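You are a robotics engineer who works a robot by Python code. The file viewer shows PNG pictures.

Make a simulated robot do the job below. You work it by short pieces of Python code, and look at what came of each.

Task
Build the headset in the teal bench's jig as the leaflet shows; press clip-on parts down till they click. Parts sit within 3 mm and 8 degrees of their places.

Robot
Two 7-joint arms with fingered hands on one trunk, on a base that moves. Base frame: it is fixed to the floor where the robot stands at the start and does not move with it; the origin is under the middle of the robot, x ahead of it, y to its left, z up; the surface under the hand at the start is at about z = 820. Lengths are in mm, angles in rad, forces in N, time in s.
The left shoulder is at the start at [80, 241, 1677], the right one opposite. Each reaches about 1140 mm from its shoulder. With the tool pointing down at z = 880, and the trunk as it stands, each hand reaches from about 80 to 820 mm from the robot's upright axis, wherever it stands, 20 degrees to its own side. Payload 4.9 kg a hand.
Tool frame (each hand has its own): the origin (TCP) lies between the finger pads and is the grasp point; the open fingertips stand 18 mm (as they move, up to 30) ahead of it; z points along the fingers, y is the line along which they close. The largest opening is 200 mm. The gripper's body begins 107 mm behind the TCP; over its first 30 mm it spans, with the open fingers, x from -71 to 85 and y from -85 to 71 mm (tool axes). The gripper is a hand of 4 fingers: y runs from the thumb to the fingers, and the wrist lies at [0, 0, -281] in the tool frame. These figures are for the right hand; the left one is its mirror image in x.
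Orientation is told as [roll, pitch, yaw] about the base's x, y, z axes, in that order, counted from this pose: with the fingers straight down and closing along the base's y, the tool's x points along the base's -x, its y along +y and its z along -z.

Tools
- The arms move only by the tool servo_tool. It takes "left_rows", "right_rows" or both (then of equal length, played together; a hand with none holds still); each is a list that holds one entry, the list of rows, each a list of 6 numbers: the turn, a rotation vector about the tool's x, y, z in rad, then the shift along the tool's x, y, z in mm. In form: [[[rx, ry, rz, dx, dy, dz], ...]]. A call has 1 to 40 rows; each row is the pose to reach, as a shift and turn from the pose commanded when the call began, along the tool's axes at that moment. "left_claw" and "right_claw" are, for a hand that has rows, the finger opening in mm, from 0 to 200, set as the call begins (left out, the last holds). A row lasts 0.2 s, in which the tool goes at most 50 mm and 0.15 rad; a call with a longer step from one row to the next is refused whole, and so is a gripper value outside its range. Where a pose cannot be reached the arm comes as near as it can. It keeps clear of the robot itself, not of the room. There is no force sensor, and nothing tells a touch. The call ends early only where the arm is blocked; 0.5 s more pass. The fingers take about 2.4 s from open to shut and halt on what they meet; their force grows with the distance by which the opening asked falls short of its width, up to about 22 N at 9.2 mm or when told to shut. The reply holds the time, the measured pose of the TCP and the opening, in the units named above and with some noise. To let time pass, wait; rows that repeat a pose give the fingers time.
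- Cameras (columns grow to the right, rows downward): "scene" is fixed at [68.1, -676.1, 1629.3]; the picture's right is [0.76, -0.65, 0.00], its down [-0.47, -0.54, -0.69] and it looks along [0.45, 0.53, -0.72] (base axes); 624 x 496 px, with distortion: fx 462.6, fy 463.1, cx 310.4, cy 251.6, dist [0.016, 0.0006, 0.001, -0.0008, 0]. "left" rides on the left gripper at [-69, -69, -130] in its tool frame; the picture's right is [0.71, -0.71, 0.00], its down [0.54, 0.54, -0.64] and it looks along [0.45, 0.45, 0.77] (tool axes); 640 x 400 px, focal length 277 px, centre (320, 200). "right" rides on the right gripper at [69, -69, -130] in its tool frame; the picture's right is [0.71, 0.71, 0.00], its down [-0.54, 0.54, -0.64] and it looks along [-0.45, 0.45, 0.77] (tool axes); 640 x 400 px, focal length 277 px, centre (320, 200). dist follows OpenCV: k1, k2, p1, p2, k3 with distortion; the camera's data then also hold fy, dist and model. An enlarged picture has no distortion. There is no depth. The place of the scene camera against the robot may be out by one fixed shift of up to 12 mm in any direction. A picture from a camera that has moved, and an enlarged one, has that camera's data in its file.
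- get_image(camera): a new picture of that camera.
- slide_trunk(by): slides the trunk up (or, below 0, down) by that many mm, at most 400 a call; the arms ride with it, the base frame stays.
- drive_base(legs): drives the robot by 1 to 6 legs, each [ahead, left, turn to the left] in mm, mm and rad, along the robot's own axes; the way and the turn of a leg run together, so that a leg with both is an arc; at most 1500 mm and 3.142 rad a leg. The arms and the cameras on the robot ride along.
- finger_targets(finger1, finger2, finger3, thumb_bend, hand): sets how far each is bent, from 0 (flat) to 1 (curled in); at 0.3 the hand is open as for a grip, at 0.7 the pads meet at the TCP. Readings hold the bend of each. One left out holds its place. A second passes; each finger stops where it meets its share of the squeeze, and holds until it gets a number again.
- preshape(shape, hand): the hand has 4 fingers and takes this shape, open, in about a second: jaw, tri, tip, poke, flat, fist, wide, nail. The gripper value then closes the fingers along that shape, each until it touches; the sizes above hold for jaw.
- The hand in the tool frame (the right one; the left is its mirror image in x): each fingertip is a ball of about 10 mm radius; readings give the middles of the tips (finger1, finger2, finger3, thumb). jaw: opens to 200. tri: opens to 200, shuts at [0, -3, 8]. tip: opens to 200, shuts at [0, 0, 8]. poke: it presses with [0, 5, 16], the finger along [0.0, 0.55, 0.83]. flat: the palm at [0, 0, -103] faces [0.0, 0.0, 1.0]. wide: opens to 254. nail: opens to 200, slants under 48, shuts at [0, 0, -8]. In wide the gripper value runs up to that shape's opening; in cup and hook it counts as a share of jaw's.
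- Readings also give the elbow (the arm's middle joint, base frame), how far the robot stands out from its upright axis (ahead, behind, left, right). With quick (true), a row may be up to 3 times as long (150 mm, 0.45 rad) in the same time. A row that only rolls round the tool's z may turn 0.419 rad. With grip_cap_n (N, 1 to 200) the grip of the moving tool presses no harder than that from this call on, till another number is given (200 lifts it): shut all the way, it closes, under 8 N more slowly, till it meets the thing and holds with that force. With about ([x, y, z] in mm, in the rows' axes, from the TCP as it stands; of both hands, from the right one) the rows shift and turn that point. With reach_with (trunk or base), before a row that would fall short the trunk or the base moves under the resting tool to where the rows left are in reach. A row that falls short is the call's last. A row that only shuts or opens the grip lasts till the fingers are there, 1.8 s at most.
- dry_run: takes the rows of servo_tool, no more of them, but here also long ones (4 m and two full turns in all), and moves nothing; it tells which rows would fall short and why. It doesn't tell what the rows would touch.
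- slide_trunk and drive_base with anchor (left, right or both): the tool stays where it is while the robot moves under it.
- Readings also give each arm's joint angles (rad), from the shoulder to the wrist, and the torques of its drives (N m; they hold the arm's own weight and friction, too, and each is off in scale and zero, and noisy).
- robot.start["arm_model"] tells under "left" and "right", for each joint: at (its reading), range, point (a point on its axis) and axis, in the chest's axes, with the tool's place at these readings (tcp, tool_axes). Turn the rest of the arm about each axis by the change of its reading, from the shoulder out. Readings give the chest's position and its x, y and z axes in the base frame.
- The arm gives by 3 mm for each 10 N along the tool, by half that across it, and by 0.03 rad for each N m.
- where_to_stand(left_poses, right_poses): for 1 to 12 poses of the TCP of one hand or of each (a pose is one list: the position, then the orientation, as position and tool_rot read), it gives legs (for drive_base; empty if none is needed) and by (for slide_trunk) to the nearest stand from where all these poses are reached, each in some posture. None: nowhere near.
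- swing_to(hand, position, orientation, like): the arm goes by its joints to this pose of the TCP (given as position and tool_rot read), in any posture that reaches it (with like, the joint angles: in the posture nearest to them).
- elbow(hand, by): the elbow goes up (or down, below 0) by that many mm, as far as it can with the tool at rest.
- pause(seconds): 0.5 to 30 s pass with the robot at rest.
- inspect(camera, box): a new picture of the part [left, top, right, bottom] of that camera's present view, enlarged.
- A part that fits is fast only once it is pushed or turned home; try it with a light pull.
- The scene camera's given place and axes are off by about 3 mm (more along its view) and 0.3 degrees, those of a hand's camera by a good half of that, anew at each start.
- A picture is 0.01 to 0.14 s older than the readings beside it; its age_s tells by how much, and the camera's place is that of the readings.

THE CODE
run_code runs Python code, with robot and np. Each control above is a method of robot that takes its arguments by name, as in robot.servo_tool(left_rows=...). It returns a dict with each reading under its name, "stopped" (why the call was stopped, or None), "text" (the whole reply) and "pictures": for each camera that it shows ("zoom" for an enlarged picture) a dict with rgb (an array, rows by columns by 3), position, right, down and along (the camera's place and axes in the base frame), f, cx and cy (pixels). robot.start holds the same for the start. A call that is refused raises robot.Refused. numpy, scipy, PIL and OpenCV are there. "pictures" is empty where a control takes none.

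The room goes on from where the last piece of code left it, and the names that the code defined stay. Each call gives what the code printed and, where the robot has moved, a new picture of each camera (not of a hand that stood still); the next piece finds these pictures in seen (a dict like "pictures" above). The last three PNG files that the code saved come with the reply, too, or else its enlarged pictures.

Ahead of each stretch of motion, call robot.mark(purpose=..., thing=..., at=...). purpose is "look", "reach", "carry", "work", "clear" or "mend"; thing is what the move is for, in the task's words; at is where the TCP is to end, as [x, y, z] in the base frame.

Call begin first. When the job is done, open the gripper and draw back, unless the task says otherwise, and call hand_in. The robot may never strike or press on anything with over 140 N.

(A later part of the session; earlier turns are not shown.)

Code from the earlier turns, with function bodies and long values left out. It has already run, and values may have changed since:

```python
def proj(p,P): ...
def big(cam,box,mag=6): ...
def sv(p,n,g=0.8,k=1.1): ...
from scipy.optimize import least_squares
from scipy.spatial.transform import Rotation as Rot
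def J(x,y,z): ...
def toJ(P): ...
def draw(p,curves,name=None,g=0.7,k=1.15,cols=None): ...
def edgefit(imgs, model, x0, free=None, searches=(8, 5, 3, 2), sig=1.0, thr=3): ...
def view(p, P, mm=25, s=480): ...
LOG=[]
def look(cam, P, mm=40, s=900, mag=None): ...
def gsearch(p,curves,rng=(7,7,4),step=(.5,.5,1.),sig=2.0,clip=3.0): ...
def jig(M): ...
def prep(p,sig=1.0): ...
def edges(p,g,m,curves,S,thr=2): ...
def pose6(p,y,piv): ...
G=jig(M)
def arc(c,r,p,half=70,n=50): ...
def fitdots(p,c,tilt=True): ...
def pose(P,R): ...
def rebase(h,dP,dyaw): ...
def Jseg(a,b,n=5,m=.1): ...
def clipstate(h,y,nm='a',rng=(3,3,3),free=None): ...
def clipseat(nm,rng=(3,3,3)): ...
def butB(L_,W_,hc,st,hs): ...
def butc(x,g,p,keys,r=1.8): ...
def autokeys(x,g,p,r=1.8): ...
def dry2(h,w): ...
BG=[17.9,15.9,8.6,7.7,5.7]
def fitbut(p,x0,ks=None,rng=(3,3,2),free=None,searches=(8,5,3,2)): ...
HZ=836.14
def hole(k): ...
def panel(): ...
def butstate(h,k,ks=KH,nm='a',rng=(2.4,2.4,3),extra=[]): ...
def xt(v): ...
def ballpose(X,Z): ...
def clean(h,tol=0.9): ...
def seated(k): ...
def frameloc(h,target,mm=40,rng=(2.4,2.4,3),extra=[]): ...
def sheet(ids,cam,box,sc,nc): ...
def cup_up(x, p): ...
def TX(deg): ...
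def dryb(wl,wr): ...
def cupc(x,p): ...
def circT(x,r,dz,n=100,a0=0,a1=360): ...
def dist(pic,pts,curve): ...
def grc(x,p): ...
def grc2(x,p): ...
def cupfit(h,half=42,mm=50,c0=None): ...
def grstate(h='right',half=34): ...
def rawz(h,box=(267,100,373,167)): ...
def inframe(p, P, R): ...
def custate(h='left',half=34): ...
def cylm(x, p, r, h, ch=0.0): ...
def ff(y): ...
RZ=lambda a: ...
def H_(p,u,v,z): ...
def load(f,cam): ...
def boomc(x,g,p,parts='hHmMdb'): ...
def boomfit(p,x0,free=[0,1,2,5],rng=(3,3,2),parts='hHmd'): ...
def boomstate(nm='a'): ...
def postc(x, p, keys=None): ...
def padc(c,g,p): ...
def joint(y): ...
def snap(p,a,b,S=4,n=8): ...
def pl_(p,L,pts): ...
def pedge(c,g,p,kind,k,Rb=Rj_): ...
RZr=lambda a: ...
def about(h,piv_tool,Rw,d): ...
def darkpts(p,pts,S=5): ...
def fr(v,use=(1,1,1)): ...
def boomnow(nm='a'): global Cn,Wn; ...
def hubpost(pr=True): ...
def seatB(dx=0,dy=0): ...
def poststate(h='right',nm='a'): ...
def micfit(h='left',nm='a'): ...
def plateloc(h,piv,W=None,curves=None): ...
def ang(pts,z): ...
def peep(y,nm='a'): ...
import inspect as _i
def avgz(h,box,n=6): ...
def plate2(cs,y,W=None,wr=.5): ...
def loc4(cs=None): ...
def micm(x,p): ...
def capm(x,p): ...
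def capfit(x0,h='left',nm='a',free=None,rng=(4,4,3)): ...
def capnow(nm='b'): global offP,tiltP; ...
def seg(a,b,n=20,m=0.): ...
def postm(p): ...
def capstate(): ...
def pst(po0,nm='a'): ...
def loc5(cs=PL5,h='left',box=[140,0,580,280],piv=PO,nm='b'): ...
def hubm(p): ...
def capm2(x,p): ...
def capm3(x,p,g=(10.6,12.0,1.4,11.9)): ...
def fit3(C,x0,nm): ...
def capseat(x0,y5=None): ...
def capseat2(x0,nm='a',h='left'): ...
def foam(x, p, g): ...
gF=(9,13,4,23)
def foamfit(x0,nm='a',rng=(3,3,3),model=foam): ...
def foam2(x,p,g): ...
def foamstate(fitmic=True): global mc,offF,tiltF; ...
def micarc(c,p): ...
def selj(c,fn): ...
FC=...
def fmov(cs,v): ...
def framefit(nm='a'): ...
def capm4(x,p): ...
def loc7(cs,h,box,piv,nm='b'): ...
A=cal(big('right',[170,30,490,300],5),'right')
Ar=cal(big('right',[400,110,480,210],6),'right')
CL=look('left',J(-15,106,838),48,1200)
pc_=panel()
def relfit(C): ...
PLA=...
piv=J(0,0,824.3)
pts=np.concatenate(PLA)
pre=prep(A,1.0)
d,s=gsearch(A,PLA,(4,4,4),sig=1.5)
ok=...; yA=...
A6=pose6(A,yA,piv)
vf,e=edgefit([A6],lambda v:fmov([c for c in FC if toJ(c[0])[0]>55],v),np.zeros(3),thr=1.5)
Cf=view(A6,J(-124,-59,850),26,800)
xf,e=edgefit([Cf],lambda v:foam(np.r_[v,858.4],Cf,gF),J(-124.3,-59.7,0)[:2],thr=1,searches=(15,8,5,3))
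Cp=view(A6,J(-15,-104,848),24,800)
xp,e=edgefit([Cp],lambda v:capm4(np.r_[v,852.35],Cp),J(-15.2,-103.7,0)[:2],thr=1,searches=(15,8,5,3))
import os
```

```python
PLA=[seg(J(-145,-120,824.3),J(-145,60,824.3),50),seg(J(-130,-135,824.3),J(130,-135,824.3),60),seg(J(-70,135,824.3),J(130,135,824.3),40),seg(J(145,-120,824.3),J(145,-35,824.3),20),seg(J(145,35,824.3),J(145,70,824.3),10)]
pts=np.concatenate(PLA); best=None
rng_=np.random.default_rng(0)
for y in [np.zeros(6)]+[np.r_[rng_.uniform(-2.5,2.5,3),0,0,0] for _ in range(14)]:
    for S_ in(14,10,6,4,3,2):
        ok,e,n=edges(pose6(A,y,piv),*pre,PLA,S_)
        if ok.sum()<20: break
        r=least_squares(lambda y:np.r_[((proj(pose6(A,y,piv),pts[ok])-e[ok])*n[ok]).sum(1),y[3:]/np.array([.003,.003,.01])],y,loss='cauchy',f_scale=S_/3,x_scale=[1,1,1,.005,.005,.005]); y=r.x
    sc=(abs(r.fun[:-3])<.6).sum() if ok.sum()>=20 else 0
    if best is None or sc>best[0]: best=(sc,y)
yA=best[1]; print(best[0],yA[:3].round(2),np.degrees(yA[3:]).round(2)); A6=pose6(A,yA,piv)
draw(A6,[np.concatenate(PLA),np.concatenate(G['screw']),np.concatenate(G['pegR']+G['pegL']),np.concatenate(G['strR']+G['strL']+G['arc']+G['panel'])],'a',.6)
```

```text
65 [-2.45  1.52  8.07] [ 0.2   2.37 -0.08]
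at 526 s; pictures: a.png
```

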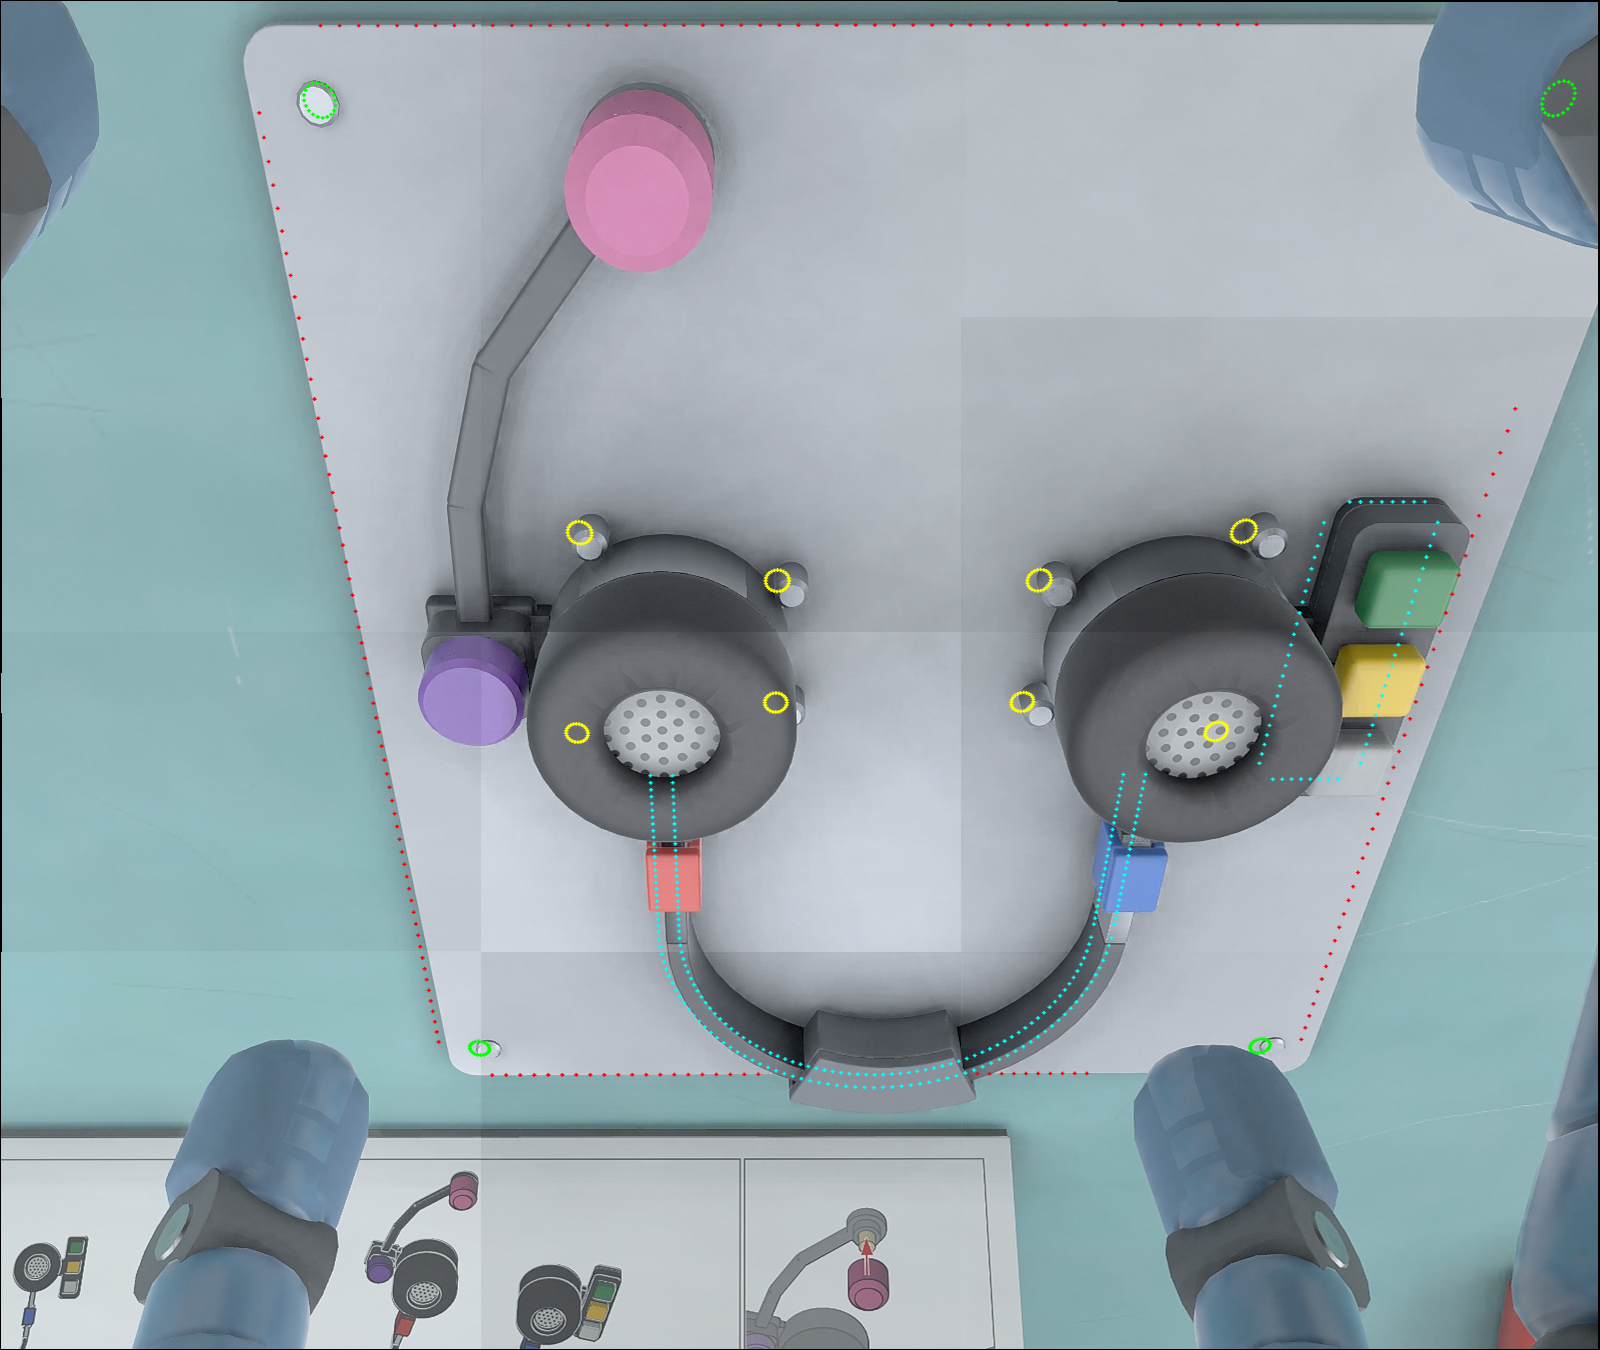

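```python
def inv6(cs,y): 
    Rr_=Rot.from_rotvec(y[3:6]).as_matrix(); return [(c-piv-y[:3])@Rr_+piv for c in cs]
yA,e=edgefit([A],lambda y:inv6(PLA,y),np.r_[-1.1,-1.7,0,0,0,0],thr=2,searches=(14,8,5,3,2)); print(yA[:3].round(2),np.degrees(yA[3:]).round(2),e); A6=pose6(A,yA,piv)
FA=[]
for c in G['arc']: FA+=selj(c,lambda q:(abs(q[:,1])>32)&(q[:,0]>72))
for c in G['strR']+G['strL']: FA+=selj(c,lambda q:(q[:,0]>60))
FA+=[Jseg((-53,98,HZ),(-53,115,HZ),16,0),Jseg((-48,93.4,HZ),(-28,93.4,HZ),14,0),Jseg((-48,119.4,HZ),(-42,119.4,HZ),6,0)]
for s_ in(-1,1): FA+=[arc(J(-15,60.2*s_,824.4),29,A6,22,20)]
vf,e=edgefit([A6],lambda v:fmov(FA,v),np.r_[.5,0,-.005],thr=1.5); print('frame',vf[:2].round(2),np.degrees(vf[2]).round(2),e)
Cf=view(A6,J(-124,-59,850),26,800); xf,e=edgefit([Cf],lambda v:foam(np.r_[v,858.4],Cf,gF),J(-124.3,-59.7,0)[:2],thr=1,searches=(15,8,5,3)); print('foam',toJ(np.r_[xf,858.4]).round(2),e)
Cp=view(A6,J(-15,-104,848),24,800); xp,e=edgefit([Cp],lambda v:capm4(np.r_[v,852.35],Cp)[:2],J(-15.2,-103.7,0)[:2],thr=1,searches=(15,8,5,3)); print('cap',toJ(np.r_[xp,852.35]).round(2),e)
for s_ in(-1,1):
    g0=J(-15,60.2*s_,861.4); xg_,n_=fitdots(view(A6,g0,22,800),g0,tilt=False); v=xg_[:3]-A6['position']; print('grille',toJ(xg_[:3]).round(2),toJ(A6['position']+v*(861.4-A6['position'][2])/v[2]).round(2),n_)
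print('nominal mic/post',[toJ(p).round(2) for p in fmov([np.array([J(-124.3,-58.6,835.4),J(-123.3,-58.3,835.4),J(-15,-104.3,848)])],vf)[0]])
draw(A6,[np.concatenate(PLA),np.concatenate(G['screw']),np.concatenate(G['pegR']+G['pegL']),np.concatenate(fmov(FA,vf)),np.concatenate(foam(np.r_[xf,858.4],A6,gF))],'a',.6)
```

```text
[-1.13 -1.77  0.14] [-0.09 -0.03 -0.09] (0.05, 180, 180)
frame [ 1.46 -0.03] -0.35 (0.25, 174, 180)
foam [-123.62  -60.42  858.4 ] (0.49, 109, 120)
cap [ -14.12 -104.7   852.35] (0.45, 54, 68)
grille [-13.08 -60.51 860.44] [-13.75 -60.44 861.4 ] (23, 0.028)
grille [-12.27  60.79 860.31] [-13.03  60.36 861.4 ] (21, 0.037)
nominal mic/post [array([-123.19,  -57.97,  835.4 ]), array([-122.19,  -57.67,  835.4 ]), array([ -14.17, -104.33,  848.  ])]
at 526 s; pictures: a.png
```

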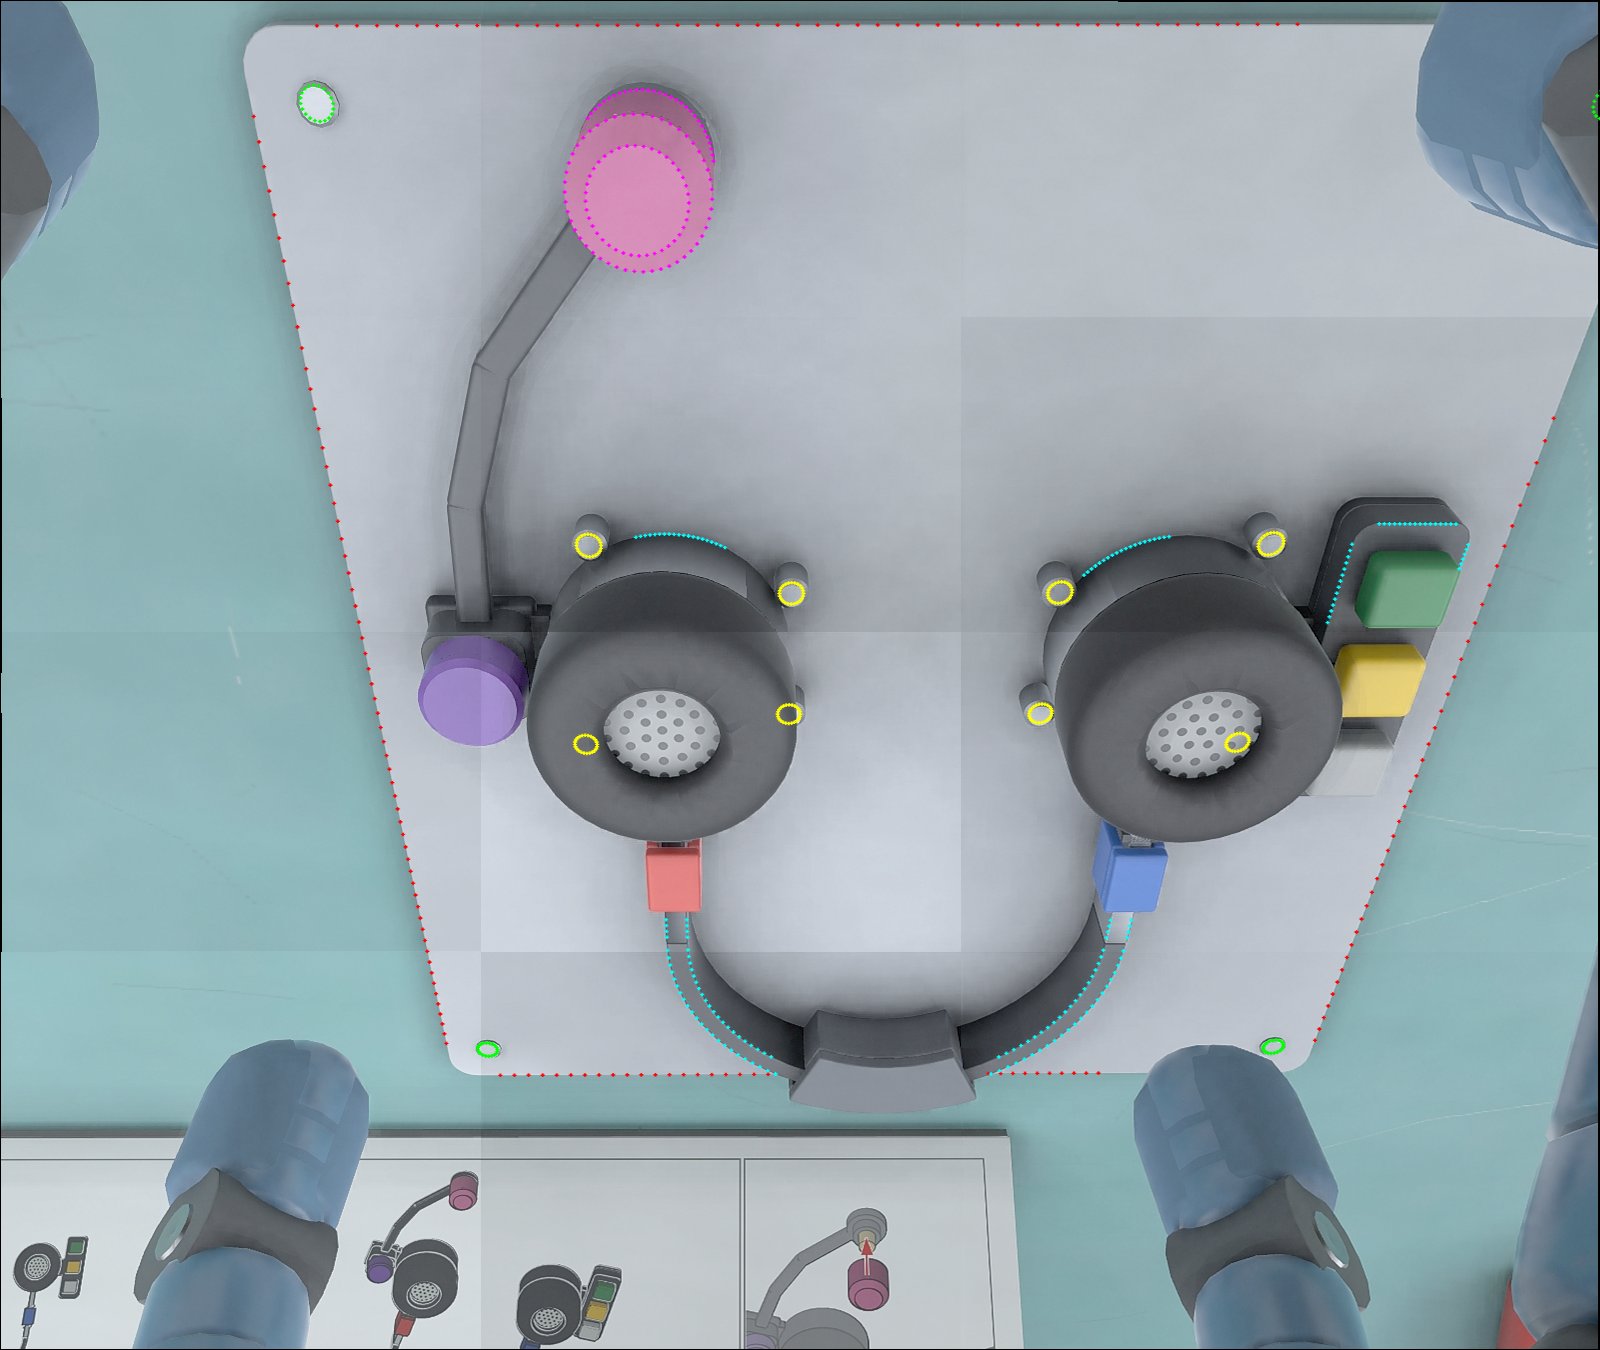

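Request:
hand_in()

```text
Handed in.
```

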